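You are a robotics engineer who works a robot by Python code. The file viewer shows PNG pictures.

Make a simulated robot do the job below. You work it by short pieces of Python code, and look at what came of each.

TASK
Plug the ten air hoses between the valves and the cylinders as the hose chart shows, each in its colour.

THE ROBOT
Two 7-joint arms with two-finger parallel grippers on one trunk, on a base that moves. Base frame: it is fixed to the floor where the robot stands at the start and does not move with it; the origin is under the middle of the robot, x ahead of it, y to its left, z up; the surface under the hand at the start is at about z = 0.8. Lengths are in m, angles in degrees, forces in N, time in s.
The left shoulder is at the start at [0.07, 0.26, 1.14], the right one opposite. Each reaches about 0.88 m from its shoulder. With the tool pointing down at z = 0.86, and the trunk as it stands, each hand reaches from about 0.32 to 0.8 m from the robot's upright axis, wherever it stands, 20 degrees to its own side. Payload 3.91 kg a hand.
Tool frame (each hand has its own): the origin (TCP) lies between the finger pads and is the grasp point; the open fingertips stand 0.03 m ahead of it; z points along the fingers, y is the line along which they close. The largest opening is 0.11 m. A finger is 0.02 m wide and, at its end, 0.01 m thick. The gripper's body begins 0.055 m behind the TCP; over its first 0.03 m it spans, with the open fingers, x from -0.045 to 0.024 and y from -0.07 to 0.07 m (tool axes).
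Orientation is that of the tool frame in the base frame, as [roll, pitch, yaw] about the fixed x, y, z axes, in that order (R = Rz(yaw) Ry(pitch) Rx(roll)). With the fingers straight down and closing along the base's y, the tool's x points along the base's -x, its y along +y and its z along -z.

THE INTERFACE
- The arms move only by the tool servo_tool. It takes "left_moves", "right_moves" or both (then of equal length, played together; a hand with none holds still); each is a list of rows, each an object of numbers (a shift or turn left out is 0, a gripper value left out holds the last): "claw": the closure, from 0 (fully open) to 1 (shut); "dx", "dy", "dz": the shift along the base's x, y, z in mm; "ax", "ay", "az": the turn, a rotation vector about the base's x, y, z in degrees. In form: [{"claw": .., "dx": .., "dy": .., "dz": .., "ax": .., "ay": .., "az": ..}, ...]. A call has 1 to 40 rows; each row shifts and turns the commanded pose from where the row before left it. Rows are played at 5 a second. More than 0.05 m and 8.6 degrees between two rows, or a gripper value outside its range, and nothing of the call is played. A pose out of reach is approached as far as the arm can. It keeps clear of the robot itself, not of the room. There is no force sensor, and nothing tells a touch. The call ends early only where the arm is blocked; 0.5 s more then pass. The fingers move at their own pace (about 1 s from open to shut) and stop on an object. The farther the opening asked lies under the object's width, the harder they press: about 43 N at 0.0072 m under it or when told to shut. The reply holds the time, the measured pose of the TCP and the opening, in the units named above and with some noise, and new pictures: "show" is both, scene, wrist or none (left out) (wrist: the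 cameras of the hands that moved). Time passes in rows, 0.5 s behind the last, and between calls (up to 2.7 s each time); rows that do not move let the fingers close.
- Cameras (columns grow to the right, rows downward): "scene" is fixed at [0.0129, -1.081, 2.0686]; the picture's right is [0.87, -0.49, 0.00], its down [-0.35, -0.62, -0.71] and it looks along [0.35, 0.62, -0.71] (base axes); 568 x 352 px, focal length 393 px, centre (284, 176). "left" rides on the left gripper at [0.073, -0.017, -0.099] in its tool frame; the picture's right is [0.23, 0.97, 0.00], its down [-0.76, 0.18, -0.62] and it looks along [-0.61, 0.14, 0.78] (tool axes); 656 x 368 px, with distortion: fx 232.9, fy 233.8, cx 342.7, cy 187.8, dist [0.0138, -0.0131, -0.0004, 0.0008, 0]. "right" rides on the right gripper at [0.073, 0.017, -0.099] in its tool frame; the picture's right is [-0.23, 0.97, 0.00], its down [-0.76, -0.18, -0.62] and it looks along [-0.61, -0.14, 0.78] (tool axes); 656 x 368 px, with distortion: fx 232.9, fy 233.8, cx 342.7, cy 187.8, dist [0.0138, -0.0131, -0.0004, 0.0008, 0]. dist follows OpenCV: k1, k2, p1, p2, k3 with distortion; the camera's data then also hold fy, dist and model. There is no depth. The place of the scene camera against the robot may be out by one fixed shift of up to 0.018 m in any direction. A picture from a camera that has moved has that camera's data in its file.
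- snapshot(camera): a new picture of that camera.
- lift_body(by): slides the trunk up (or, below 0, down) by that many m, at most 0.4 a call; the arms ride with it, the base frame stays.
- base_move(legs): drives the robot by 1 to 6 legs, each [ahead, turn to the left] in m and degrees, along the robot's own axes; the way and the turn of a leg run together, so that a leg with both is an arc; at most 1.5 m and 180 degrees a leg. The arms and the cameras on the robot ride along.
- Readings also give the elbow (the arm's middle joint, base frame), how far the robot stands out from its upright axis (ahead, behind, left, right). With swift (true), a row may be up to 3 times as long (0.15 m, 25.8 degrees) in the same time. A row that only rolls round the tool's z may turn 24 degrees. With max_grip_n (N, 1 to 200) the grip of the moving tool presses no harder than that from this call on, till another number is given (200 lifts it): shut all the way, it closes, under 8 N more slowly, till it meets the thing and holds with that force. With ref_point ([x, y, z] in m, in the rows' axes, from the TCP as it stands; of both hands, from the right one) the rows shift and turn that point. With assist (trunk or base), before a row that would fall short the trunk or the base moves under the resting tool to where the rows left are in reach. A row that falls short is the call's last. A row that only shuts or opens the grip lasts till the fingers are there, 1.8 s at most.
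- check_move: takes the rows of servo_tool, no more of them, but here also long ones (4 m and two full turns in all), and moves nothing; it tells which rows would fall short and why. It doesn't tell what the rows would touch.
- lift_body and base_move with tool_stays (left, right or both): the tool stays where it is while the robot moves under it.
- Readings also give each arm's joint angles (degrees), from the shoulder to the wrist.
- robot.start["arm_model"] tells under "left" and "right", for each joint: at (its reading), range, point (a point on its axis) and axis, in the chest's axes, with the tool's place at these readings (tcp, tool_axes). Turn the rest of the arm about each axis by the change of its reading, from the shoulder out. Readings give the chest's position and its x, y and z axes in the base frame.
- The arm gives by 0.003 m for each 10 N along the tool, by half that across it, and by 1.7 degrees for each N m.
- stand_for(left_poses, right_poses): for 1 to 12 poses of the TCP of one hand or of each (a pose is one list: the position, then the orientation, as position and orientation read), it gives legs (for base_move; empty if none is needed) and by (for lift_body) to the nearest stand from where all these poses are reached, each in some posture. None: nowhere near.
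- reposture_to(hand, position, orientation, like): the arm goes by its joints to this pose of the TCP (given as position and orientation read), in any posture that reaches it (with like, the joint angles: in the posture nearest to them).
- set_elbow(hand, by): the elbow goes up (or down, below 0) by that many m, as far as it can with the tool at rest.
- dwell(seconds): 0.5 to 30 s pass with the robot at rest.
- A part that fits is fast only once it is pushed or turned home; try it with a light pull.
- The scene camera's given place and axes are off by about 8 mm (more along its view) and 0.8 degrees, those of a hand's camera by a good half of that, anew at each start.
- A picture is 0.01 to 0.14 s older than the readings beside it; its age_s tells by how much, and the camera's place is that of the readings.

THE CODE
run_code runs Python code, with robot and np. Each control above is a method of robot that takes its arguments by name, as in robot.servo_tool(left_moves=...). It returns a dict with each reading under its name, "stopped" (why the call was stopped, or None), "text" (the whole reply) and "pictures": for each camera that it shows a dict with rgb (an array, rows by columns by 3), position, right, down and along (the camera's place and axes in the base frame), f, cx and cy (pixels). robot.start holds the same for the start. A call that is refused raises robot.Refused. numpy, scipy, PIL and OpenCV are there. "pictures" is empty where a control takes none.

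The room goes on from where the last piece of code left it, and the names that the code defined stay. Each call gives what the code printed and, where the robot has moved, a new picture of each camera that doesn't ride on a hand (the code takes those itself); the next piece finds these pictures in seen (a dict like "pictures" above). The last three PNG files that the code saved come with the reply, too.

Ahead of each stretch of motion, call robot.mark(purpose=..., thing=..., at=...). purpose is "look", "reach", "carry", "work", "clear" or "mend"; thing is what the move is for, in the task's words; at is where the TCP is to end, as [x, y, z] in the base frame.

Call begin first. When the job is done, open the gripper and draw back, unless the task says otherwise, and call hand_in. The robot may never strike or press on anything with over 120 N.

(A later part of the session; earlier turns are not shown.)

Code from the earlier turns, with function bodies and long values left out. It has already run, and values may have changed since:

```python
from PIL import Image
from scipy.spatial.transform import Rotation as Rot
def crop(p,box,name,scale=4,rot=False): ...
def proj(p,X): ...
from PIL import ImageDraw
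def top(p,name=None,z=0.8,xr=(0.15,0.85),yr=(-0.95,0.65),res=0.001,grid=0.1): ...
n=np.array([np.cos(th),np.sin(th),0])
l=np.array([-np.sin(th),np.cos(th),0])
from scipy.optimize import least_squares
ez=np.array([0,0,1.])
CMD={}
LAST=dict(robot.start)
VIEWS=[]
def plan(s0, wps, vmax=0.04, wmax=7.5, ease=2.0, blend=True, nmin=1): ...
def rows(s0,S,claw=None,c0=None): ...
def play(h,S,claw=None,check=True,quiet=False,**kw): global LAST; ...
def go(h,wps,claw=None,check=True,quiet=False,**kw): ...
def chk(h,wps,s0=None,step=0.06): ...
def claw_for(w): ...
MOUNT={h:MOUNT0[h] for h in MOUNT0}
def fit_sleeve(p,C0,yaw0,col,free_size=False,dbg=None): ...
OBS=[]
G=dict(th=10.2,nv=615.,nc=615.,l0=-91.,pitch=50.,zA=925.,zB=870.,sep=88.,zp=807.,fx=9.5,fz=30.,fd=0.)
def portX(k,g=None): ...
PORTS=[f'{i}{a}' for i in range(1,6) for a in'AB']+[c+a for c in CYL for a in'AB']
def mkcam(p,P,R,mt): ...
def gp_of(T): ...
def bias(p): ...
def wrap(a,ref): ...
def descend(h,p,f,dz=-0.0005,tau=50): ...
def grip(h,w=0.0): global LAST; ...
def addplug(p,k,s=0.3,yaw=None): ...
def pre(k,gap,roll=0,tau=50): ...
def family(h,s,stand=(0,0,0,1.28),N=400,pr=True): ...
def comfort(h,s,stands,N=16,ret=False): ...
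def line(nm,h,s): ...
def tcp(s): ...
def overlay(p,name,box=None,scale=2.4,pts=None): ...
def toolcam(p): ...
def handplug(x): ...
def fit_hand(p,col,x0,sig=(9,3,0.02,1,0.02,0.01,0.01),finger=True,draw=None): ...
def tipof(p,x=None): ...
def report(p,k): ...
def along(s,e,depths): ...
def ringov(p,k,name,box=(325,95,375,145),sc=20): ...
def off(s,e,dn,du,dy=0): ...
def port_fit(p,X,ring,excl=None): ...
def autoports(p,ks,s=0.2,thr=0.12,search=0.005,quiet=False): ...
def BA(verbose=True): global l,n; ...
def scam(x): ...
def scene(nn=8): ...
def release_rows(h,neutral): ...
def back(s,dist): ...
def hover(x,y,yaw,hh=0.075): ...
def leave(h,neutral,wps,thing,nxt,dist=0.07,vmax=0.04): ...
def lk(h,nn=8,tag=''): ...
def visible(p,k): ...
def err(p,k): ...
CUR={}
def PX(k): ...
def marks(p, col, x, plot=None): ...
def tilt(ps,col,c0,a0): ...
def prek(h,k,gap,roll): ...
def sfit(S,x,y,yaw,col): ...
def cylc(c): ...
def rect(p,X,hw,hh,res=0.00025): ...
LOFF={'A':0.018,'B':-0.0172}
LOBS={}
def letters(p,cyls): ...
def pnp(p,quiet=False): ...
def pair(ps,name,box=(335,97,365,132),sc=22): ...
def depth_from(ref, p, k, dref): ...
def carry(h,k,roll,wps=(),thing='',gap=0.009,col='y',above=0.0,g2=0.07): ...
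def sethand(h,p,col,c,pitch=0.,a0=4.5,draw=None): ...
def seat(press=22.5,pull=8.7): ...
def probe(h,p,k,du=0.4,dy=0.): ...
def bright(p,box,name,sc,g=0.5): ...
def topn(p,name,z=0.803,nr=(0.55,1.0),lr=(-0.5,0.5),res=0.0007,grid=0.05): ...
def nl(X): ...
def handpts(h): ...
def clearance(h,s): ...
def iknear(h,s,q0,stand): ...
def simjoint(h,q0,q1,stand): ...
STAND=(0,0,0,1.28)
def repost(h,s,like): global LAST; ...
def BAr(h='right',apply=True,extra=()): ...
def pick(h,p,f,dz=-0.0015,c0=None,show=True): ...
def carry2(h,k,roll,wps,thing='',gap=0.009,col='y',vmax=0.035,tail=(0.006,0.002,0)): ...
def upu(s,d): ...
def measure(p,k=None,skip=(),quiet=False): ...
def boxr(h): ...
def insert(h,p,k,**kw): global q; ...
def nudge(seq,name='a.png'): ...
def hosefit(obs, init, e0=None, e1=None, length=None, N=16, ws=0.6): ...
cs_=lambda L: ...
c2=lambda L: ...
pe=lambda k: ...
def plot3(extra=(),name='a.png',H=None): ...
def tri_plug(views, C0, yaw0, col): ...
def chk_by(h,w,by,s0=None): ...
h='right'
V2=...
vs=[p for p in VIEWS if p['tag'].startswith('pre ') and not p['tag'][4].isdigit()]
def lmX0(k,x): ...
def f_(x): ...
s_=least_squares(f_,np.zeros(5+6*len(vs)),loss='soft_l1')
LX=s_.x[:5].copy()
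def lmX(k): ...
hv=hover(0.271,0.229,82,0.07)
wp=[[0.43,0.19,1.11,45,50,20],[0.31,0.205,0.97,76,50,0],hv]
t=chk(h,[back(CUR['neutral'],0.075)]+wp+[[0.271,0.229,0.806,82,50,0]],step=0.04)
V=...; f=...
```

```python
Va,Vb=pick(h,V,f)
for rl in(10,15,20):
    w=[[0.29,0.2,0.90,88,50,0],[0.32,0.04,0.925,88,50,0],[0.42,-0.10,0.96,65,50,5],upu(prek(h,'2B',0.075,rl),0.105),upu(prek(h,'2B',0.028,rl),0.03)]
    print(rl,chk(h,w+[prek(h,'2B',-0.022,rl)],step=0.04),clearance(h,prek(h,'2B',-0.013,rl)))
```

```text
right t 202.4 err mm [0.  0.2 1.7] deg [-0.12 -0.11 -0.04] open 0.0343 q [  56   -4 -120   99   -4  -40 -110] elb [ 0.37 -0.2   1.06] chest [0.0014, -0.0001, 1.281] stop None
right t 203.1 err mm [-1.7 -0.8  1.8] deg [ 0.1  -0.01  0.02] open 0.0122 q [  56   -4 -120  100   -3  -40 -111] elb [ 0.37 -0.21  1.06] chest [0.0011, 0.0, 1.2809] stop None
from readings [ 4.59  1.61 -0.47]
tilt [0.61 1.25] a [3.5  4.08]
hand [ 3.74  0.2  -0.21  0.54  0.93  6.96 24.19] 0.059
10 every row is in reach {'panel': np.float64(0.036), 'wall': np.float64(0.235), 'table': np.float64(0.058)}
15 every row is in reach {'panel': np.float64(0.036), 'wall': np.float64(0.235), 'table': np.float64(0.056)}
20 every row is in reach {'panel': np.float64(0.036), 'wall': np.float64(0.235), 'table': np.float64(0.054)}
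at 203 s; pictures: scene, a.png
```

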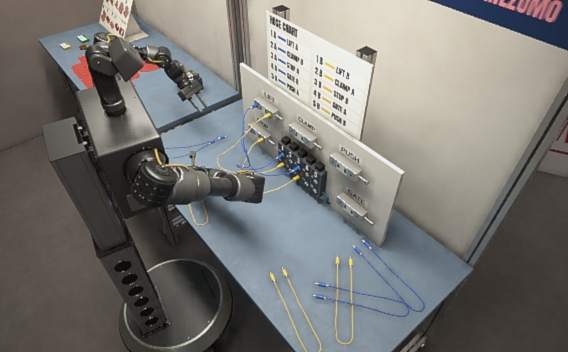

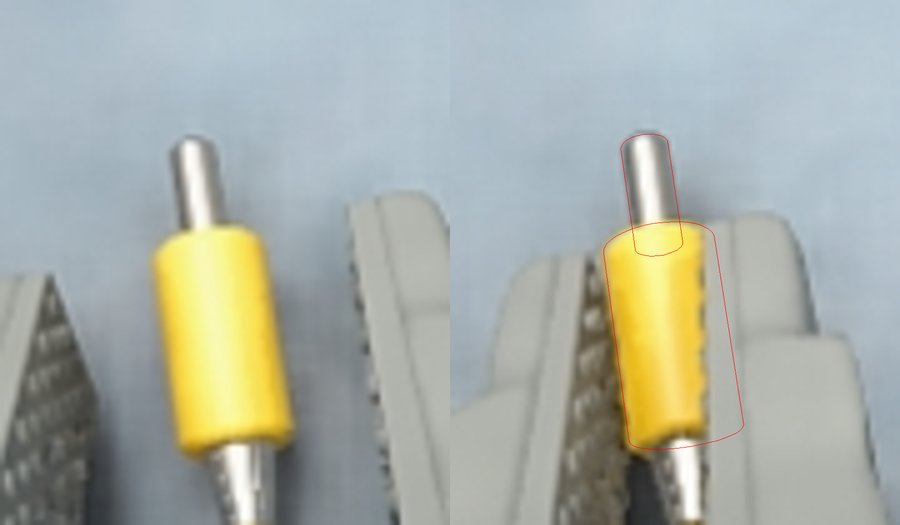

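```python
rl=10
w=[[0.29,0.2,0.90,88,50,0],[0.32,0.04,0.925,88,50,0],[0.42,-0.10,0.96,65,50,5],upu(prek(h,'2B',0.075,rl),0.105),upu(prek(h,'2B',0.028,rl),0.03)]
V2=carry2(h,'2B',rl,w,'yellow hose plug to valve 2B')
def mirror(p,k,name='b.png'):
    hh=p['h'];bx=(310,70,352,140) if hh=='right' else (329,75,371,145);sc=12;a=p['rgb'][bx[1]:bx[3],bx[0]:bx[2]];a=np.clip((a-15)*1.8,0,255).astype(np.uint8);im=Image.fromarray(a).resize((a.shape[1]*sc,a.shape[0]*sc),Image.BICUBIC);im2=im.copy();dr=ImageDraw.Draw(im2)
    tp,d=tipof(p);t=np.linspace(0,2*np.pi,60);c_=np.cos(t)[:,None]*l+np.sin(t)[:,None]*ez
    for X,r,col in((portX(k),0.0035,(255,0,0)),(tp,0.00275,(0,255,0)),(tp+2*n*((portX(k)-tp)@n+0.0003),0.00275,(0,255,255))):
        uv=proj(p,X+r*c_);dr.line([tuple((a+.5-bx[:2])*sc) for a in uv],fill=col)
    Image.fromarray(np.hstack([np.array(im),np.array(im2)])).save(name)
mirror(V2,'2B')
```

```text
right t 208.8 err mm [ 0.9 -0.8  1.1] deg [0.16 0.18 0.13] open 0.0121 q [  82   14 -125  100  -21  -55  -32] elb [ 0.43 -0.33  1.21] chest [-0.0007, 0.0001, 1.2781] stop None
100 ['2A[-0. -2.]q0.08r3.70', '2B[ 0.1 -1. ]q0.11r3.72', '4B[ 1.1 -1.6]q0.10r3.74', '5B[ 1.5 -1.5]q0.12r3.82']
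   pnp e [-0.4   0.3  -0.54  0.    0.    0.03] n 4 rms 0.36 sd_u 0.12
hand [ 3.62  0.11 -0.21  0.42  0.93  6.95 24.07] 0.058
2B port-tip n 8.39 u -0.46 y -0.13 | axis l -0.26 z -0.23
at 209 s; pictures: scene, a.png, b.png
```

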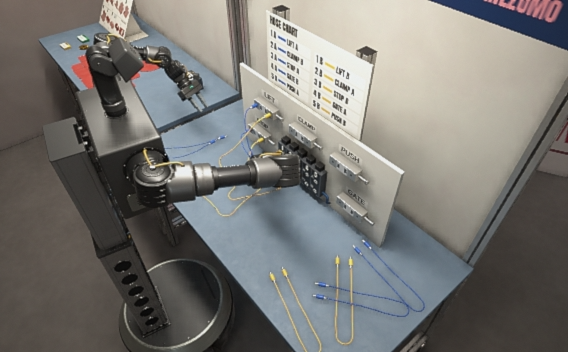

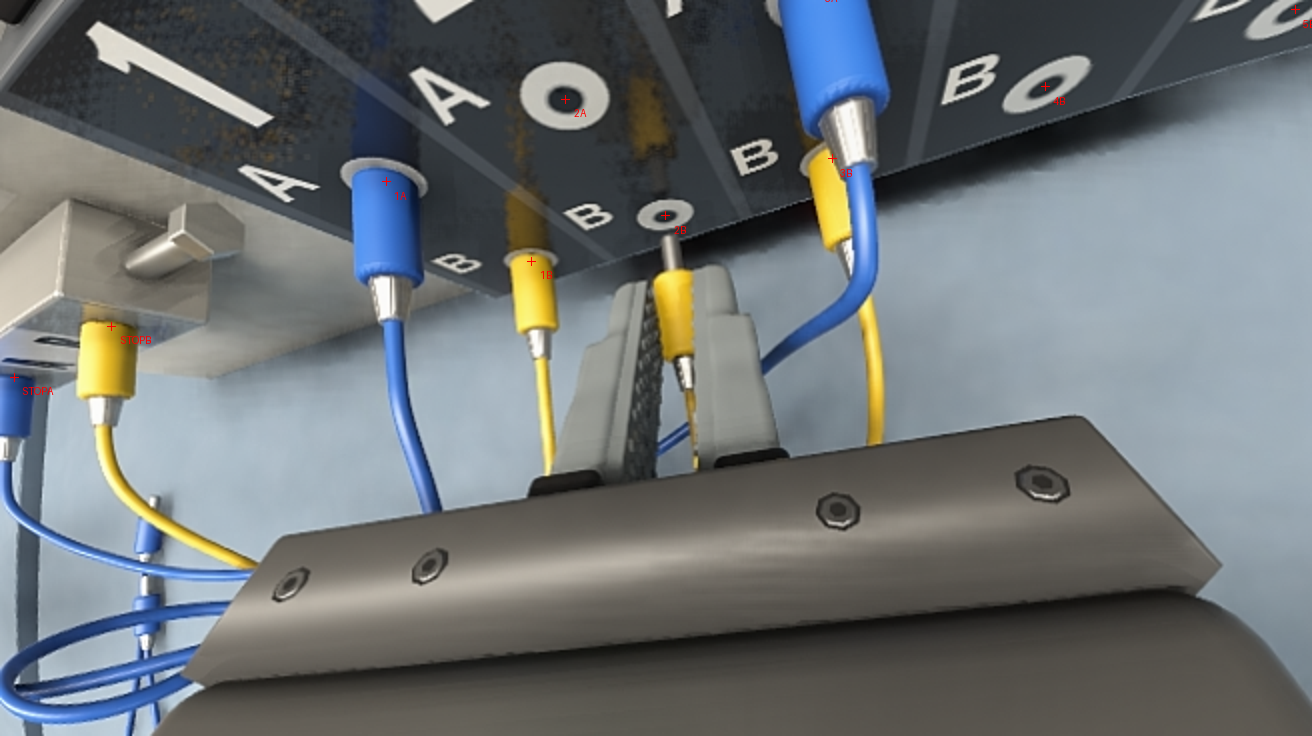

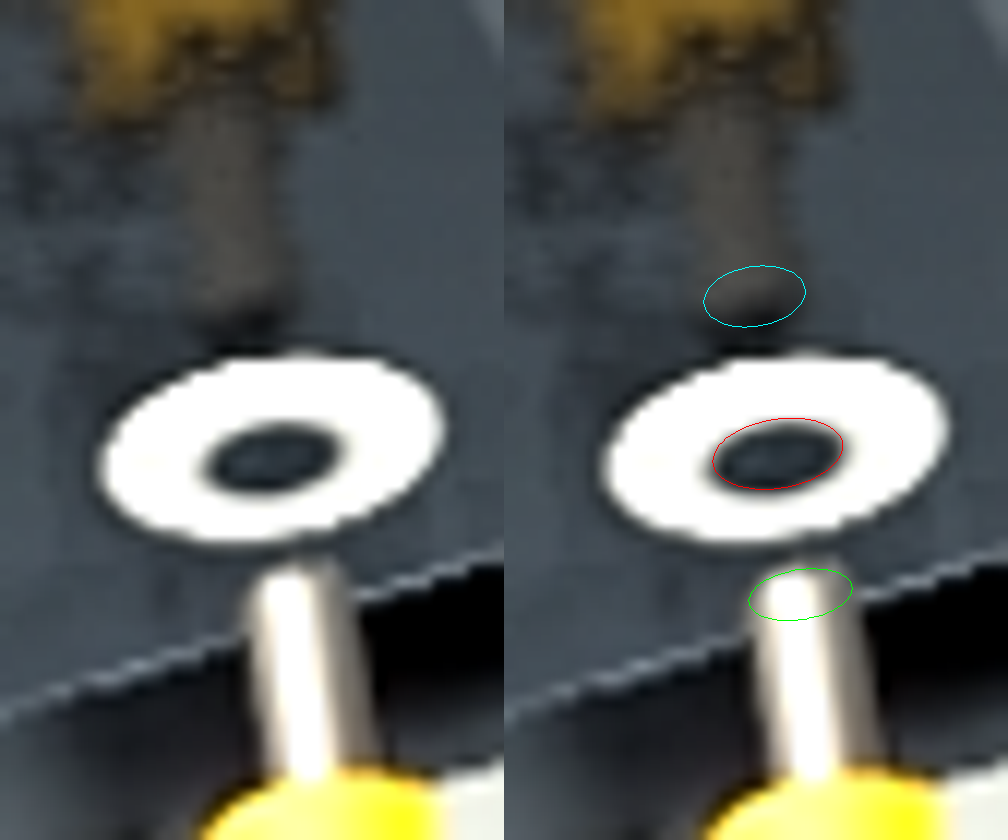

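```python
insert(h,V2,'2B',du=0.3)
S0=scene();top(S0,'a.png',z=0.806,xr=(0.1,0.7),yr=(-0.4,0.5),res=0.0007,grid=0.05);VL=lk('left');overlay(VL,'b.png',scale=2)
```

```text
2B port-tip n 8.39 u -0.46 y -0.13 | axis l -0.26 z -0.23
right t 210.8 err mm [-1.5 -0.3  0.7] deg [0.17 0.38 0.33] open 0.0121 q [  82   14 -124   97  -20  -52  -33] elb [ 0.43 -0.32  1.21] chest [-0.0008, -0.0002, 1.2792] stop None
   pnp e [-0.83 -1.   -0.78 -0.02 -0.01  0.02] n 2 rms 0.14 sd_u 0.14
2B port-tip n -3.37 u -0.72 y 0.10 | axis l -0.13 z -0.32
   pnp e [ 0.05 -0.67  0.26 -0.    0.   -0.02] n 2 rms 0.06 sd_u 0.15
2B port-tip n -13.00 u -0.20 y 0.07 | axis l -0.07 z -0.83
right t 213.1 err mm [ 4.3  1.3 -0.8] deg [0.16 0.18 0.13] open 0.0121 q [  83   13 -125   96  -20  -52  -33] elb [ 0.44 -0.32  1.22] chest [0.0013, 0.001, 1.2787] stop None
   pnp e [-0.35 -1.18  1.14 -0.09 -0.07  0.07] n 2 rms 0.41 sd_u 0.18
2B port-tip n -12.98 u -0.26 y 0.03 | axis l -0.20 z -0.14
depth pressed 13.00 pulled 12.98 HOLDS
at 213 s; pictures: scene, c.png, a.png, b.png
```

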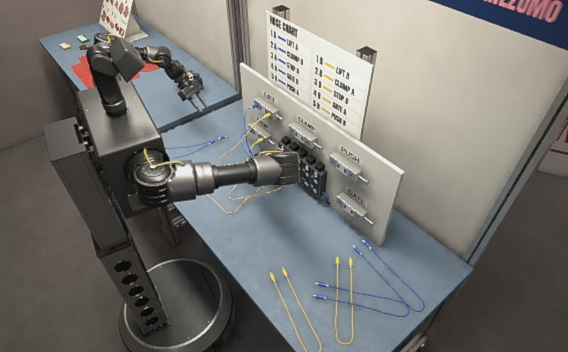

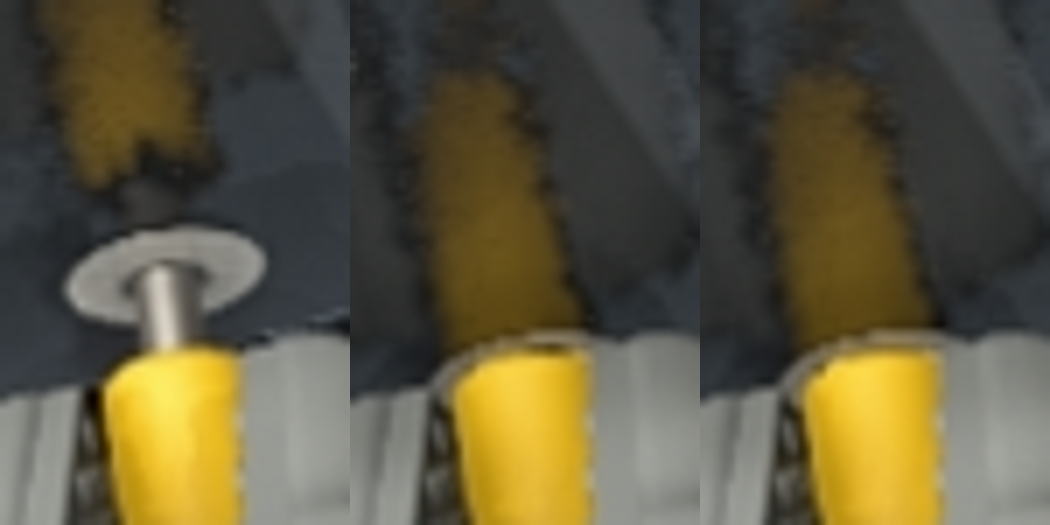

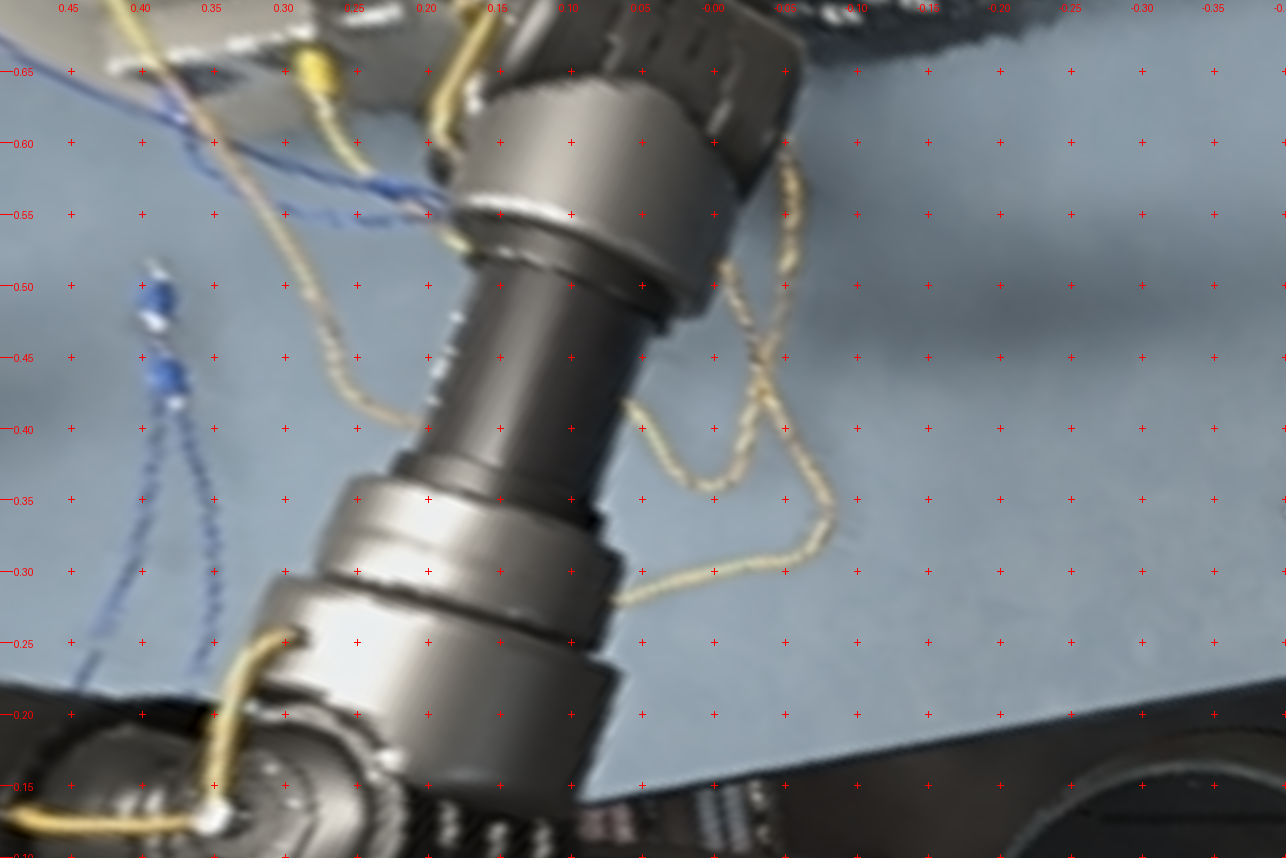

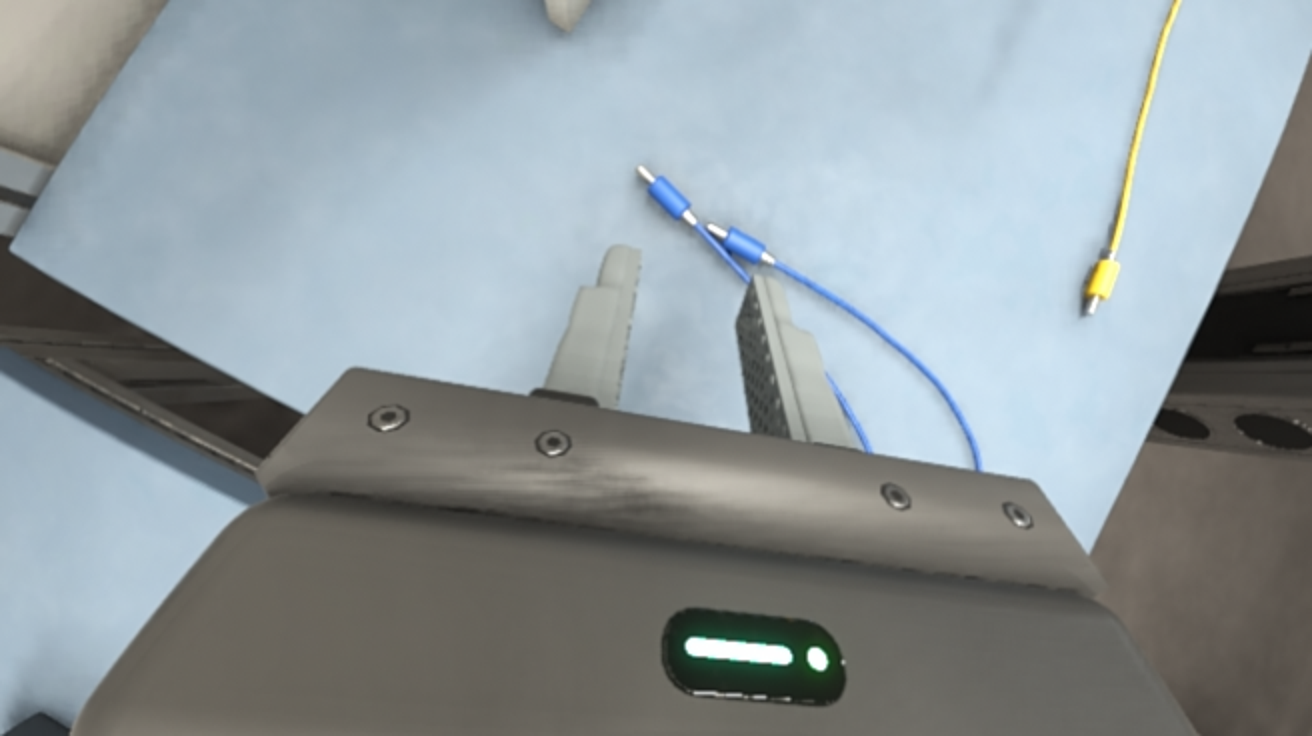

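```python
f0=fit_sleeve(VL,[0.222,0.235,G['zp']/1e3],108,'y');print(f0)
OPEN=0.028
hv=hover(f0['C'][0],f0['C'][1],f0['yaw'],0.07)
wp=[[0.46,-0.09,0.98,45,50,5],[0.32,0.02,0.94,88,50,0],hv]
t=chk(h,[back(CUR['neutral'],0.08)]+wp+[[*f0['C'],f0['yaw'],50,0]],step=0.04);print(t)
def leave(h,neutral,wps,thing,nxt,dist=0.07,vmax=0.04,wide=0.034):
    S2_=plan(neutral,[back(neutral,dist)]+wps,vmax=vmax)
    S,c=release_rows(h,neutral)
    rw=rows(CMD[h],np.r_[S,S2_])
    t=robot.check_move(**{h+'_moves':rw})['text'] if len(rw)<=40 else chk(h,[back(neutral,dist)]+wps)
    if 'every row is in reach' not in t: print('NOT PLAYED',t);return False
    robot.mark(purpose='clear',thing=thing,at=tcp(back(neutral,dist)))
    play(h,S,c,check=False,quiet=True)
    robot.mark(purpose=nxt[0],thing=nxt[1],at=tcp(nxt[2]) if len(nxt)>2 else tcp(wps[-1] if wps else back(neutral,dist)))
    far=np.linalg.norm(S2_[:,:3]-neutral[:3],axis=1)>0.09;far=np.maximum.accumulate(far)
    return play(h,S2_,np.where(far,claw_for(max(wide,OPEN)),claw_for(OPEN)),check=False)
if 'every row' in t:
    leave(h,CUR['neutral'],wp,'yellow hose plug in valve 2B',('reach','yellow hose plug for CLAMP A'),dist=0.08)
    V=lk(h);f=fit_sleeve(V,f0['C'],f0['yaw'],'y');f['col']='y';print(f);overlay(V,'a.png',scale=2)
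```

```text
{'C': array([0.2219, 0.224 , 0.8063]), 'yaw': np.float64(107.16463043819644), 'r': np.float64(0.006674661128231855), 'ln': np.float64(0.02406713209958152), 'uv': array([550.49  , 139.3012]), 'rms': np.float64(0.1292861497853454)}
every row is in reach
right t 218.5 err mm [-1.  -0.2 -0.6] deg [-0.21  0.   -0.09] open 0.0341 q [  72   -7 -121  108  -14  -22 -105] elb [ 0.42 -0.19  1.15] chest [-0.001, 0.0005, 1.2796] stop None
{'C': array([0.2217, 0.2248, 0.8063]), 'yaw': np.float64(107.09348384750169), 'r': np.float64(0.006995322514417692), 'ln': np.float64(0.02366367030677457), 'uv': array([352.7689, 166.3212]), 'rms': np.float64(0.09232949607935813), 'col': 'y'}
at 219 s; pictures: scene, a.png
```

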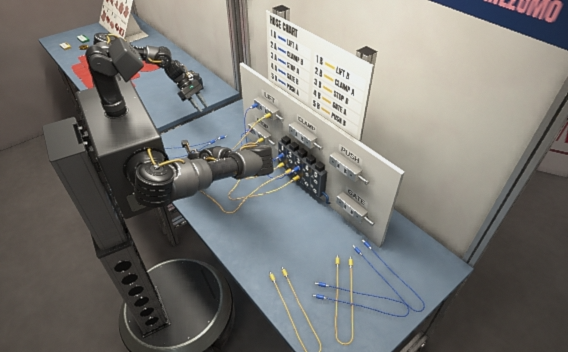

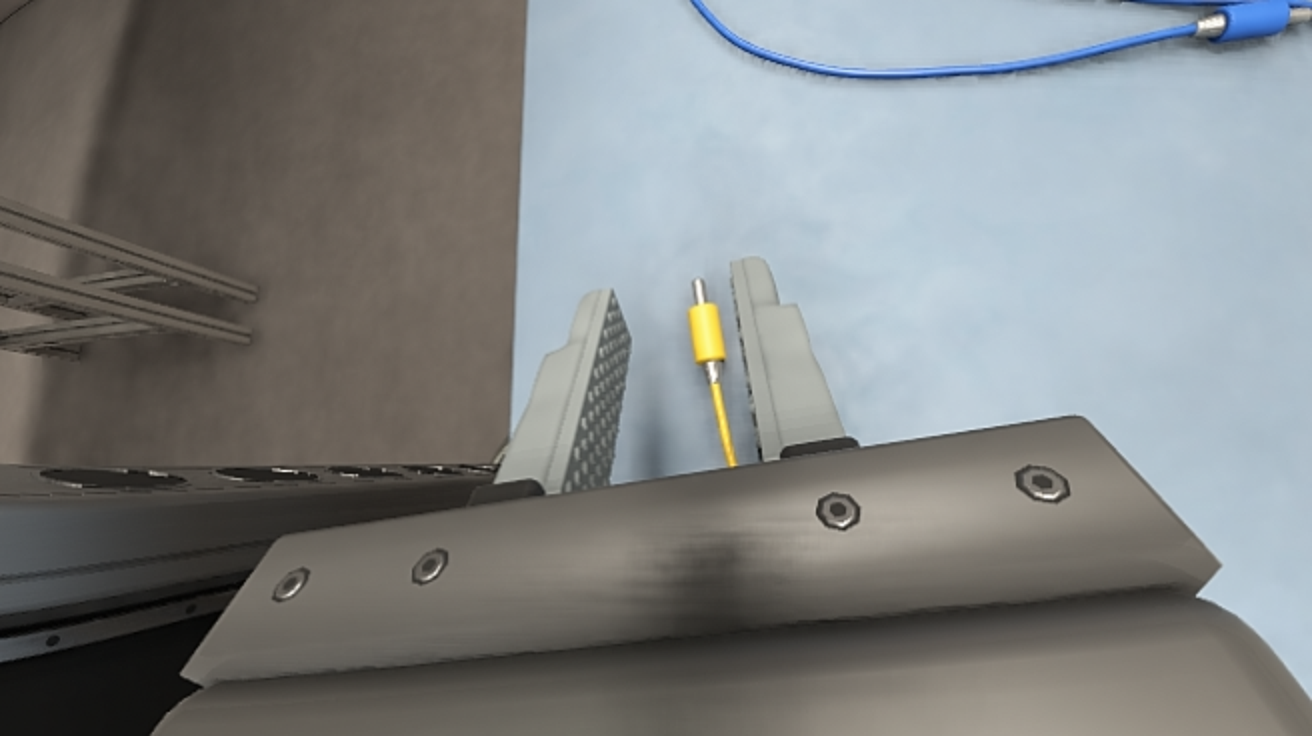

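```python
BACK=0.0055
Va,Vb=pick(h,V,f)
for rl in(30,40):
    w=[[0.25,0.19,0.90,100,50,0],[0.33,0.03,0.96,85,50,0],[0.48,-0.07,1.06,48,50,rl*0.6],prek(h,'CLAMPA',0.06,rl)]
    print(rl,chk(h,w+[prek(h,'CLAMPA',-0.022,rl)],step=0.04),clearance(h,prek(h,'CLAMPA',-0.013,rl)))
```

```text
right t 220.3 err mm [ 0.3 -1.3  1.3] deg [ 0.   -0.    0.01] open 0.0341 q [  62   -8 -123   96  -11  -18 -116] elb [ 0.39 -0.19  1.09] chest [0.002, 0.0001, 1.2813] stop None
right t 221.0 err mm [ 0.5 -0.5  1.3] deg [0.19 0.06 0.01] open 0.0119 q [  62   -7 -123   96  -11  -18 -116] elb [ 0.39 -0.18  1.09] chest [-0.0006, -0.0005, 1.2808] stop None
from readings [ 5.59 -1.56 -0.24]
tilt [0.84 0.53] a [6.4  7.08]
hand [ 6.76 -0.06 -0.26 -0.18  0.69  6.95 23.94] 0.062
30 every row is in reach {'panel': np.float64(0.039), 'wall': np.float64(0.238), 'table': np.float64(0.27)}
40 every row is in reach {'panel': np.float64(0.039), 'wall': np.float64(0.238), 'table': np.float64(0.267)}
at 221 s; pictures: scene, a.png
```

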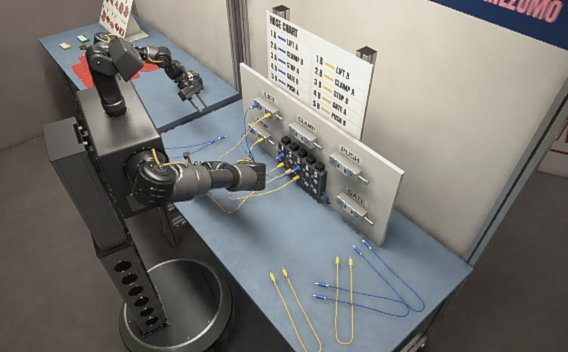

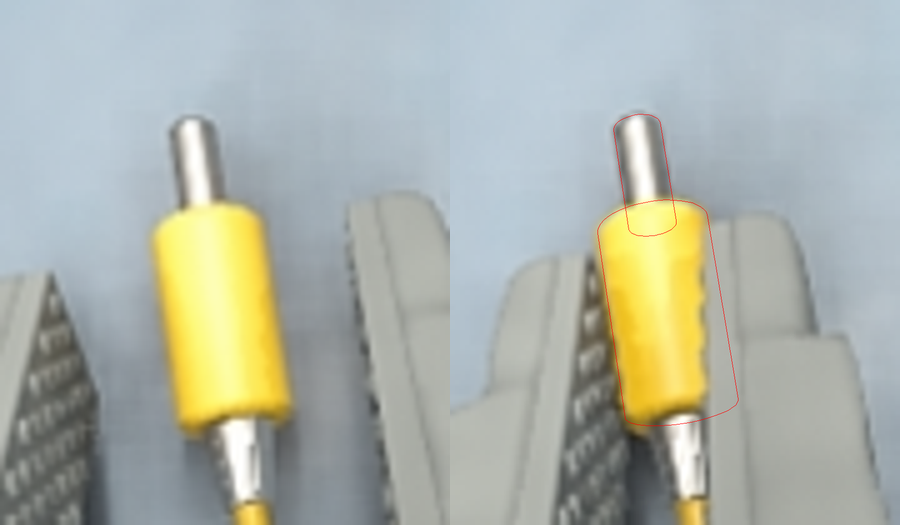

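```python
BACK=0.005
rl=35
w=[[0.25,0.19,0.90,100,50,0],[0.33,0.03,0.96,85,50,0],[0.48,-0.07,1.06,48,50,rl*0.6],prek(h,'CLAMPA',0.06,rl)]
V2=carry2(h,'CLAMPA',rl,w,'yellow hose plug to CLAMP A')
```

```text
right t 226.4 err mm [-0.  -1.   0.8] deg [0.08 0.07 0.17] open 0.0119 q [ 102   30 -113  119  -26  -40  -14] elb [ 0.41 -0.43  1.34] chest [-0.0007, -0.0006, 1.2811] stop None
108 ['2A[-2.3  0.5]q0.09r3.51', '4A[-3.  1.]q0.14r3.68', '5A[-3.2  1. ]q0.12r3.64', 'CLAMPA[-2.4  0.7]q0.07r3.44']
   ['A@CLAMP[-2.6  0.8]0.98', 'B@CLAMP[-3.   1.1]0.95']
   pnp e [ 0.38 -1.02 -1.02 -0.21 -0.01 -0.02] n 6 rms 0.41 sd_u 0.15
hand [ 6.66 -0.19 -0.26 -0.66  0.69  6.94 23.93] 0.068
CLAMPA port-tip n 8.68 u -0.70 y -1.39 | axis l 0.66 z 0.22
at 226 s; pictures: scene, a.png, b.png
```

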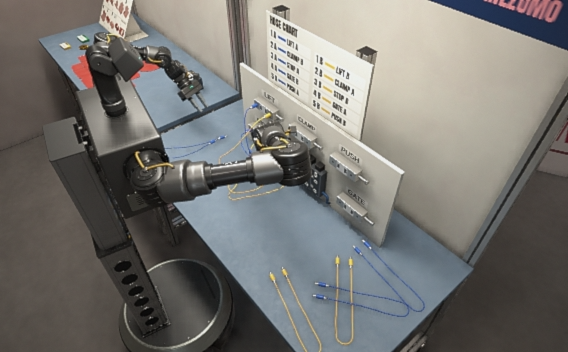

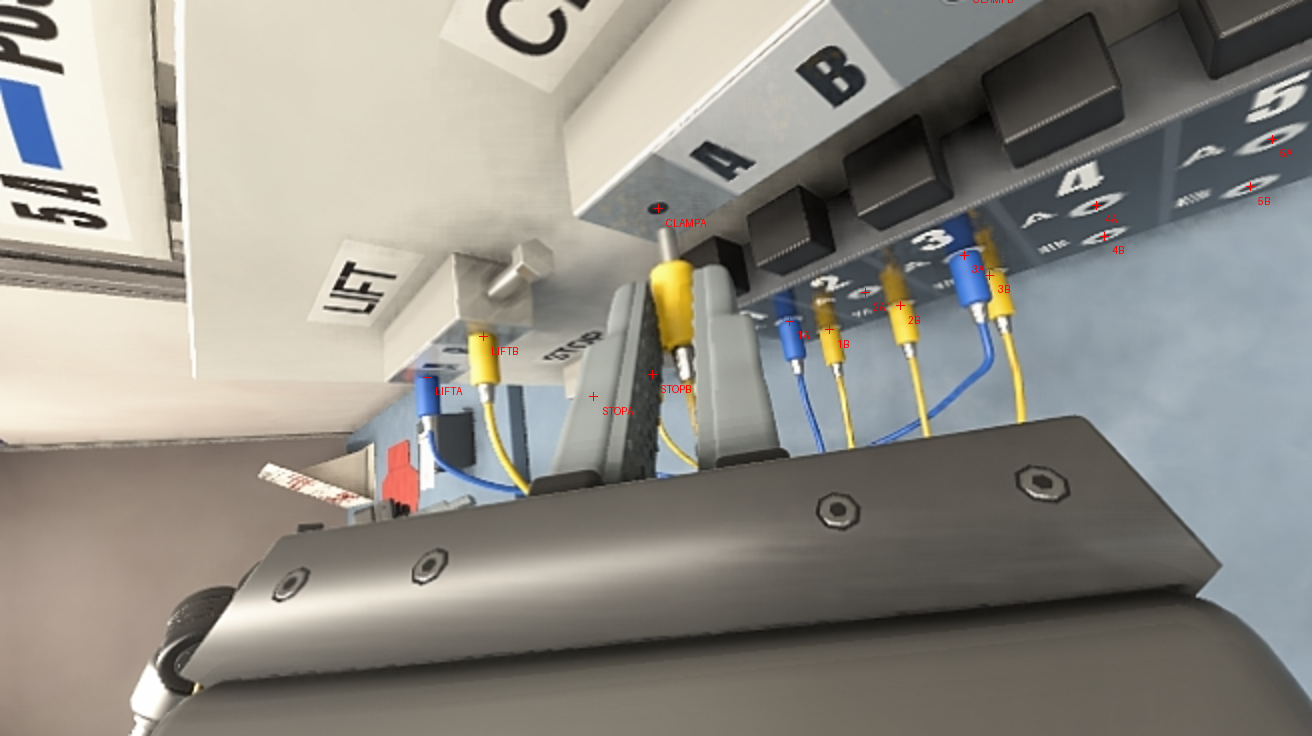

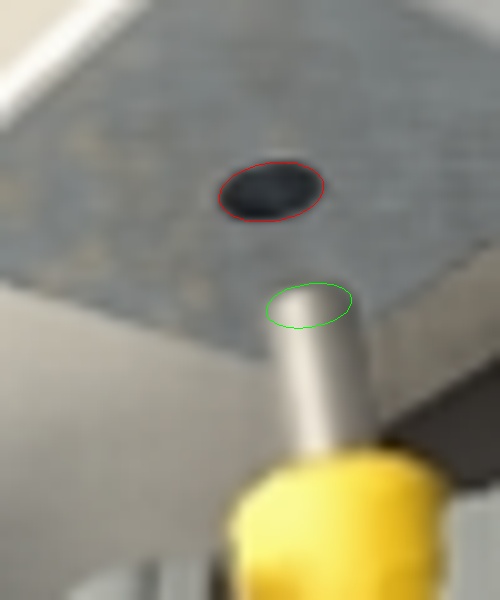

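```python
insert(h,V2,'CLAMPA',du=0.2)
```

```text
CLAMPA port-tip n 8.68 u -0.70 y -1.39 | axis l 0.66 z 0.22
right t 228.1 err mm [-1.  -1.6  0.7] deg [0.02 0.32 0.04] open 0.0119 q [ 102   30 -112  116  -26  -38  -14] elb [ 0.41 -0.42  1.34] chest [-0.0011, -0.0009, 1.2811] stop None
   ['A@CLAMP[-1.4 -0.2]0.97', 'B@CLAMP[-1.3 -0.3]0.96']
   pnp e [ 0.1  -0.11 -1.05 -0.22 -0.03 -0.04] n 7 rms 0.47 sd_u 0.12
CLAMPA port-tip n -3.27 u -0.05 y 0.03 | axis l 0.61 z 0.08
   ['A@CLAMP[-0.3  1.1]0.96', 'B@CLAMP[-0.2  1.5]0.96']
   pnp e [ 0.62 -0.07 -0.13 -0.23  0.04  0.02] n 6 rms 0.44 sd_u 0.12
CLAMPA port-tip n -13.55 u 0.36 y 0.04 | axis l 0.94 z -0.22
right t 230.5 err mm [ 4.1  0.  -0.4] deg [ 0.13 -0.39 -0.44] open 0.0119 q [ 101   29 -112  115  -26  -38  -15] elb [ 0.41 -0.42  1.33] chest [0.002, 0.0006, 1.2808] stop None
   ['A@CLAMP[-1.1  0.2]0.97', 'B@CLAMP[-0.6  0.3]0.96']
   pnp e [ 0.44  0.12 -1.03 -0.24  0.04  0.04] n 6 rms 0.48 sd_u 0.12
CLAMPA port-tip n -13.54 u 0.23 y 0.03 | axis l 0.17 z 0.77
depth pressed 13.55 pulled 13.54 HOLDS
at 231 s; pictures: scene, c.png
```

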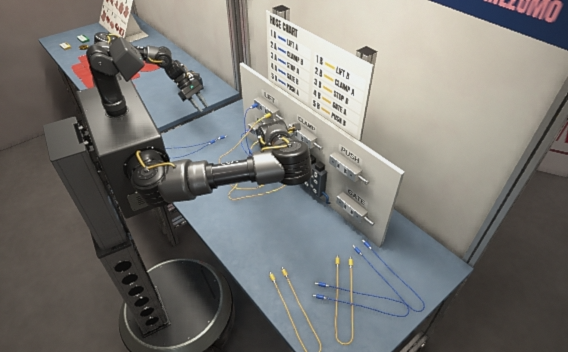

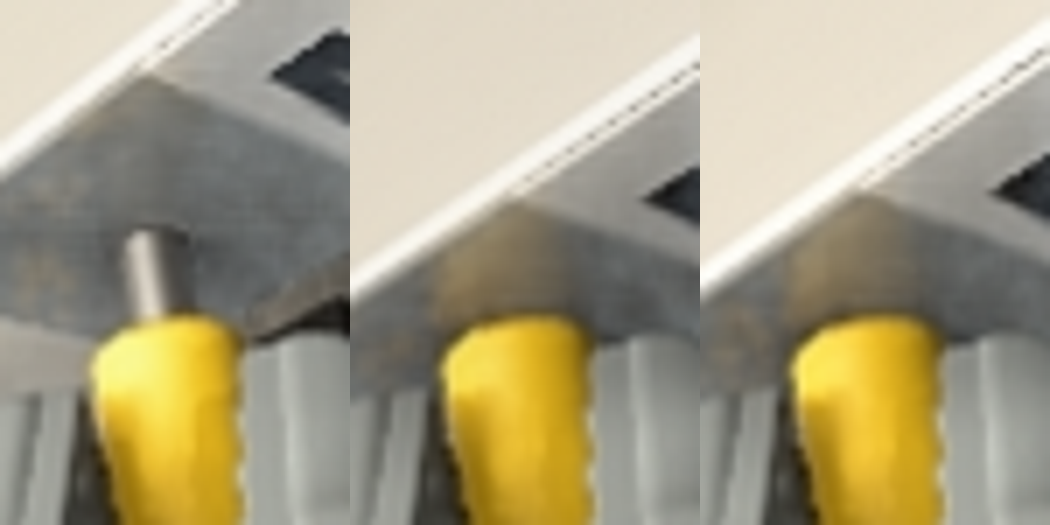

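```python
VL=lk('left')
fa=fit_sleeve(VL,[0.492,0.392,G['zp']/1e3],5,'b');fb=fit_sleeve(VL,[0.438,0.384,G['zp']/1e3],15,'b');print(fa,fb)
for k in('2A','CLAMPB'):
    for rl in(-40,-20,0,15,30,40):
        c_,q_=comfort('left',pre(k,-0.02,rl),[STAND],N=32,ret=True);c2_=comfort('left',pre(k,0.08,rl),[STAND],N=32)
        print(k,rl,c_.round(0),c2_.round(0),q_.round(0))
for f_ in(fa,fb):
    print([comfort(hh,[*f_['C'],f_['yaw'],50,0],[STAND],N=32,ret=True) for hh in('left','right')])
```

```text
{'C': array([0.4914, 0.3952, 0.8063]), 'yaw': np.float64(-3.156494136226778), 'r': np.float64(0.006716075465284684), 'ln': np.float64(0.023818029971509315), 'uv': array([334.4068,  98.369 ]), 'rms': np.float64(0.059719610042964597)} {'C': array([0.4361, 0.3858, 0.8063]), 'yaw': np.float64(15.146270656242082), 'r': np.float64(0.007055693600692575), 'ln': np.float64(0.024323358256888052), 'uv': array([371.6218, 122.5747]), 'rms': np.float64(0.18695111536049308)}
2A -40 [28.] [17.] [[  31.    5.  -58.   94.   24.  -59. -110.]]
2A -20 [22.] [3.] [[ 74.   2. -98.  86. -57. -66.  -4.]]
2A 0 [7.] [3.] [[  86.  -16. -117.   72.  -75.  -45.   14.]]
2A 15 [3.] [2.] [[ 54.  -6. -75.  75. -14. -98. -96.]]
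2A 30 [3.] [-1.] [[  56.  -12.  -77.   63.  -21. -103.  -99.]]
2A 40 [3.] [-1.] [[  57.  -17.  -79.   54.  -25. -104. -101.]]
CLAMPB -40 [20.] [4.] [[ 76.  -3. -74.  87. -60. -68.  -5.]]
CLAMPB -20 [8.] [3.] [[ 97. -15. -97.  74. -75. -43.  16.]]
CLAMPB 0 [3.] [-1.] [[  62.  -19.  -54.   72.  -26. -102.  -92.]]
CLAMPB 15 [1.] [-1.] [[  67.  -22.  -69.   62.   11. -105. -126.]]
CLAMPB 30 [-1.] [-1.] [[  68.  -23.  -67.   59.  -13. -108. -117.]]
CLAMPB 40 [-1.] [-1.] [[  69.  -23.  -70.   58.  -16. -110. -121.]]
[(array([43.617]), array([[  43.452 ,   66.0223, -102.1769,  110.383 ,   23.6475,  -40.4115, -103.4948]])), (array([-1.]), array([[  46.2079,  -23.    , -102.1734,   60.5733,   22.0689,  -81.6912,  -98.5446]]))]
[(array([31.1874]), array([[  -0.4701,   52.7642,  -55.4648,  119.2725,   46.1366,  -56.8126, -138.2409]])), (array([-1.]), array([[  39.5516,  -23.    , -104.6476,   60.2058,   33.5561,  -71.2785, -121.1256]]))]
at 231 s; pictures: none, as the robot has not moved
```

```python
np.set_printoptions(linewidth=200)
pa=[*fa['C'],-3,50,0]
st=[(0,0,a,z) for z in(1.28,) for a in(-60,-45,-30,-15,0,15,30,45,60)]
print('stands',[s[2] for s in st])
for hh,s,nm in(('left',pa,'pick a'),('left',pre('2A',-0.02,0),'2A 0'),('left',pre('2A',0.07,0),'2A 0 far'),('left',pre('2A',-0.02,20),'2A 20'),('left',pre('2A',0.07,20),'2A 20far'),('left',pre('CLAMPB',-0.02,-20),'CB -20'),('right',pa,'pick a'),('right',pre('2A',-0.02,35),'2A 35'),('right',pre('2A',0.08,35),'2A 35 far'),('right',pre('CLAMPB',-0.02,35),'CB35'),('right',pre('CLAMPB',0.08,35),'CB35far'),('right',[0.28,0.25,0.806,110,50,0],'pick b')):
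    print(hh,nm.ljust(10),comfort(hh,s,st,N=24).round(0))
print({k:v for k,v in LAST.items() if k not in('pictures','text') and 'joint' not in k})
```

```text
stands [-60, -45, -30, -15, 0, 15, 30, 45, 60]
left pick a     [11. 18. 19. 39. 44. 50. 54. 34. 12.]
left 2A 0       [ 3.  3.  3.  6.  7.  5. -1. -1. -1.]
left 2A 0 far   [-1. -1. -1.  2.  3.  3. -1. -1. -1.]
left 2A 20      [ 0. -1.  0.  3.  3. -1. -1. -1. -1.]
left 2A 20far   [-1. -1.  0. -1.  2.  1. -1. -1. -1.]
left CB -20     [-1.  2.  8. 13.  8. -1. -1. -1. -1.]
right pick a     [-1. -1. -1. -1. -1. -1. -1.  7.  3.]
right 2A 35      [-1. -1. 14. 34. 49. 41. 30. 23. 21.]
right 2A 35 far  [-1. 10. 26. 43. 35. 24. 16. 11. 11.]
right CB35       [-1.  1. 24. 45. 42. 29. 18. 13. 13.]
right CB35far    [-1. 18. 36. 36. 22. 10. -1. -1. -1.]
right pick b     [-1. -1. -1.  2. 17. 32. 45. 37. 29.]
{'stopped': None, 'time': 230.5, 'left_position': [0.4352, 0.4802, 0.9725], 'left_orientation': [-179.9, -39.9, -60.1], 'left_opening': 0.0342, 'left_elbow': [0.124, 0.6382, 1.2686], 'right_position': [0.6058, -0.0545, 1.1063], 'right_orientation': [-132.6, -38.7, -24.3], 'right_opening': 0.0119, 'right_elbow': [0.4095, -0.4224, 1.3346], 'trunk travel left (down, up)': [-0.79, 0.15], 'robot x, y, heading': [-0.0027, -0.0014, 0.1], 'stands out': [0.635, 0.284, 0.7, 0.493], 'chest position': [0.002, 0.0006, 1.2808], 'chest axes': [[1.0, 0.0006, -0.0017], [-0.0006, 1.0, -0.0006], [0.0017, 0.0006, 1.0]]}
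at 231 s; pictures: none, as the robot has not moved
```

```python
OPEN=0.034
wp=[[0.53,-0.18,1.12,40,50,22],[0.43,-0.24,1.0,78,50,0]]
t=chk(h,[back(CUR['neutral'],0.075)]+wp,step=0.04);print(t)
if 'every row' in t:
    leave(h,CUR['neutral'],wp,'yellow hose plug in CLAMP A',('clear','yellow hose plug in CLAMP A'),dist=0.075)
    VR=lk('right');overlay(VR,'a.png',scale=2);S0=scene();crop(S0,(190,85,350,225),'c.png',7)
```

```text
every row is in reach
right t 234.7 err mm [ 0.5 -0.7  0.3] deg [ 0.1  -0.02  0.  ] open 0.0343 q [  98   70 -121  124  -24   12 -116] elb [ 0.22 -0.61  1.28] chest [0.0001, -0.0005, 1.2822] stop None
at 235 s; pictures: scene, a.png, c.png
```

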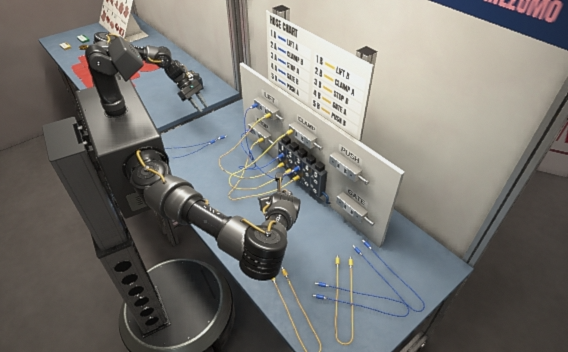

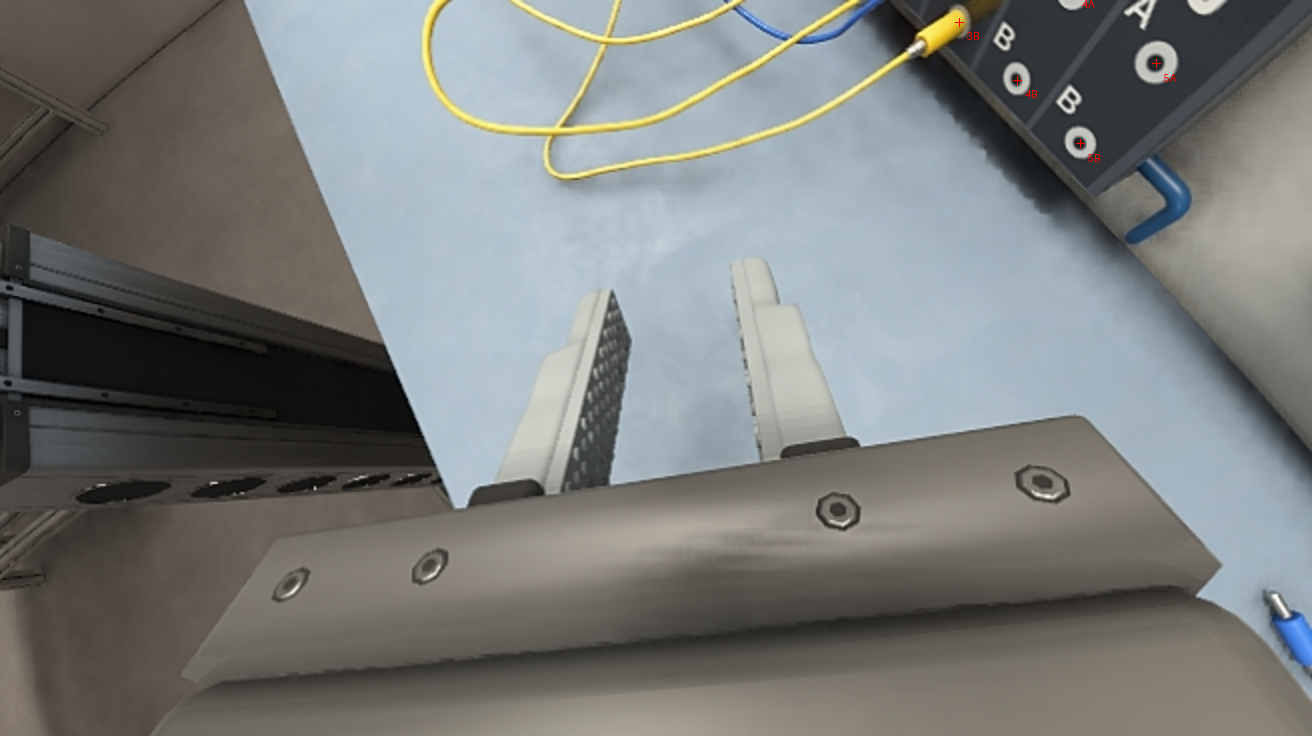

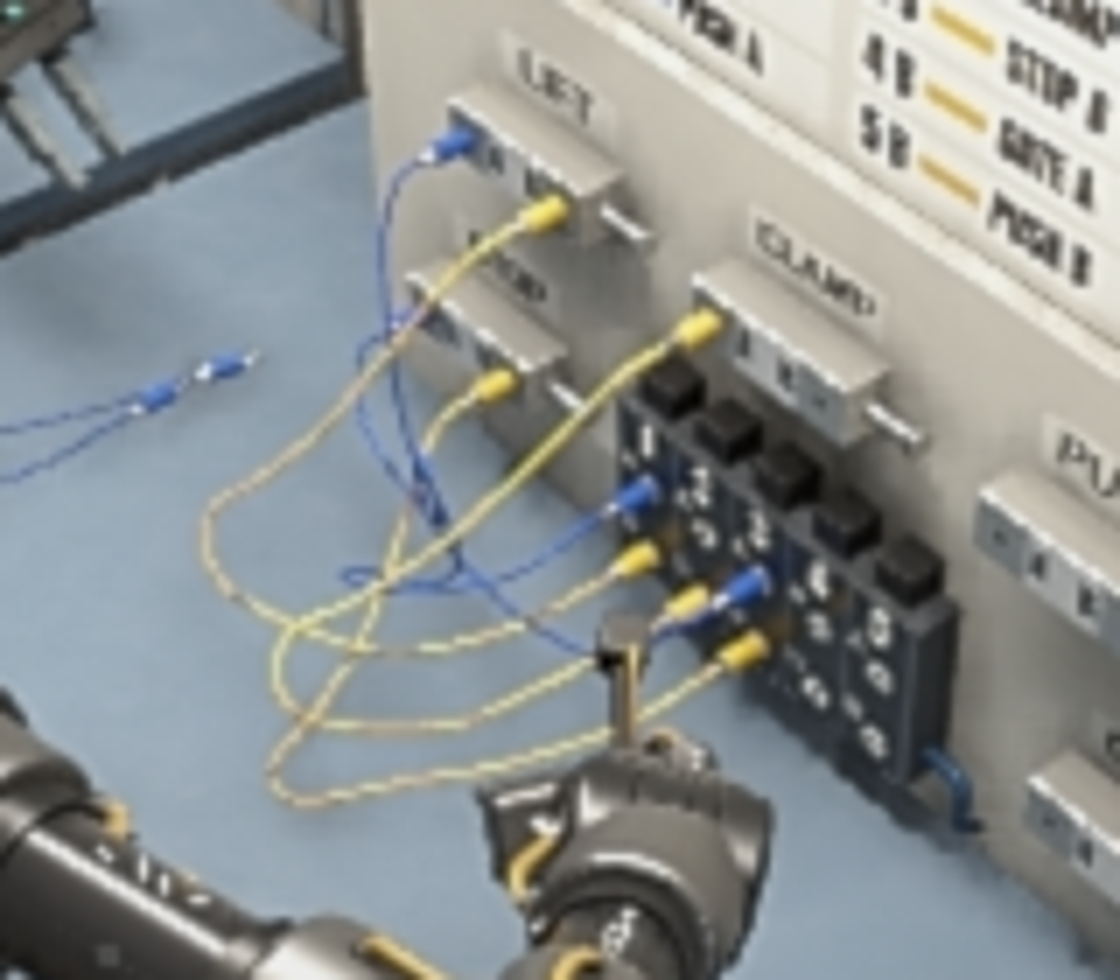

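```python
Vq=[p for p in VIEWS if p['h']=='right' and abs(p['s'][1]-0.258)<0.01 and p['s'][2]>0.86][0];top(Vq,'a.png',z=0.802,xr=(0.1,0.56),yr=(0.25,0.52),res=0.0005,grid=0.05)
for hh,hd_ in(('right',90),('right',110),('right',130),('left',-90),('left',-70)):
    print(hh,hd_,[comfort(hh,[0.2,0.39,0.806,hd_,t_,0],[STAND],N=32).round(0)[0] for t_ in(20,30,40,50,60)])
for y_,hd_ in((0.1,-70),(-0.05,-60),(-0.1,-40),(-0.15,-60),(-0.15,-20)):
    print('left',y_,hd_,[comfort('left',[0.26,y_,0.82,hd_,t_,0],[STAND],N=32).round(0)[0] for t_ in(20,30,40,50,60)])
```

```text
right 90 [np.float64(-1.0), np.float64(-1.0), np.float64(-1.0), np.float64(-1.0), np.float64(3.0)]
right 110 [np.float64(-1.0), np.float64(-1.0), np.float64(-1.0), np.float64(-1.0), np.float64(-1.0)]
right 130 [np.float64(-1.0), np.float64(-1.0), np.float64(-1.0), np.float64(-1.0), np.float64(-1.0)]
left -90 [np.float64(15.0), np.float64(9.0), np.float64(6.0), np.float64(5.0), np.float64(7.0)]
left -70 [np.float64(23.0), np.float64(20.0), np.float64(17.0), np.float64(17.0), np.float64(21.0)]
left 0.1 -70 [np.float64(17.0), np.float64(17.0), np.float64(19.0), np.float64(23.0), np.float64(18.0)]
left -0.05 -60 [np.float64(13.0), np.float64(19.0), np.float64(18.0), np.float64(10.0), np.float64(6.0)]
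left -0.1 -40 [np.float64(0.0), np.float64(3.0), np.float64(7.0), np.float64(10.0), np.float64(12.0)]
left -0.15 -60 [np.float64(3.0), np.float64(11.0), np.float64(18.0), np.float64(25.0), np.float64(13.0)]
left -0.15 -20 [np.float64(3.0), np.float64(3.0), np.float64(3.0), np.float64(5.0), np.float64(9.0)]
at 235 s; pictures: a.png
```

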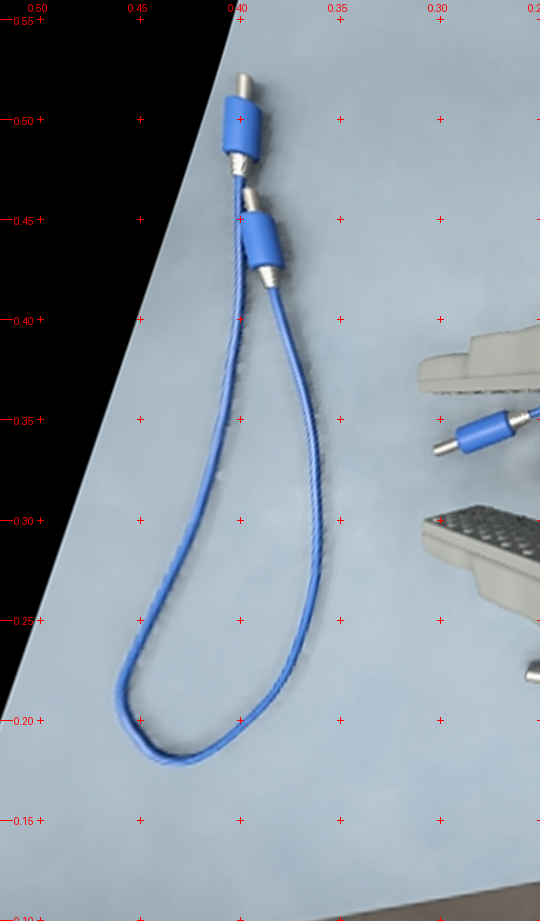

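```python
h='left'
g=[0.197,0.398,G['zp']/1e3-0.0015,-55,45,0]
hv=np.array(g)+[-0.006,0.009,0.06,0,0,0]
drag=[[0.215,0.3,0.822,-62,45,0],[0.225,0.0,0.822,-65,45,0],[0.275,-0.22,0.815,-62,47,0]]
w=[[0.30,0.46,0.91,-58,43,0],hv]
t=chk(h,w+[g]+drag,step=0.04);print(t)
if 'every row' in t:
    robot.mark(purpose='reach',thing='blue hose for valve 2A, at its bend',at=tcp(g))
    go(h,w,claw_for(0.028));V=lk(h);top(V,'a.png',z=0.802,xr=(0.1,0.36),yr=(0.28,0.52),res=0.0003,grid=0.02);overlay(V,'b.png',scale=2)
```

```text
every row is in reach
left t 237.0 err mm [ 0.6 -2.3  0.6] deg [ 0.2  -0.12  0.01] open 0.0285 q [  90  116 -146  126  -18   10 -152] elb [-0.08  0.61  1.25] chest [0.001, 0.0003, 1.2799] stop None
at 237 s; pictures: scene, a.png, b.png
```

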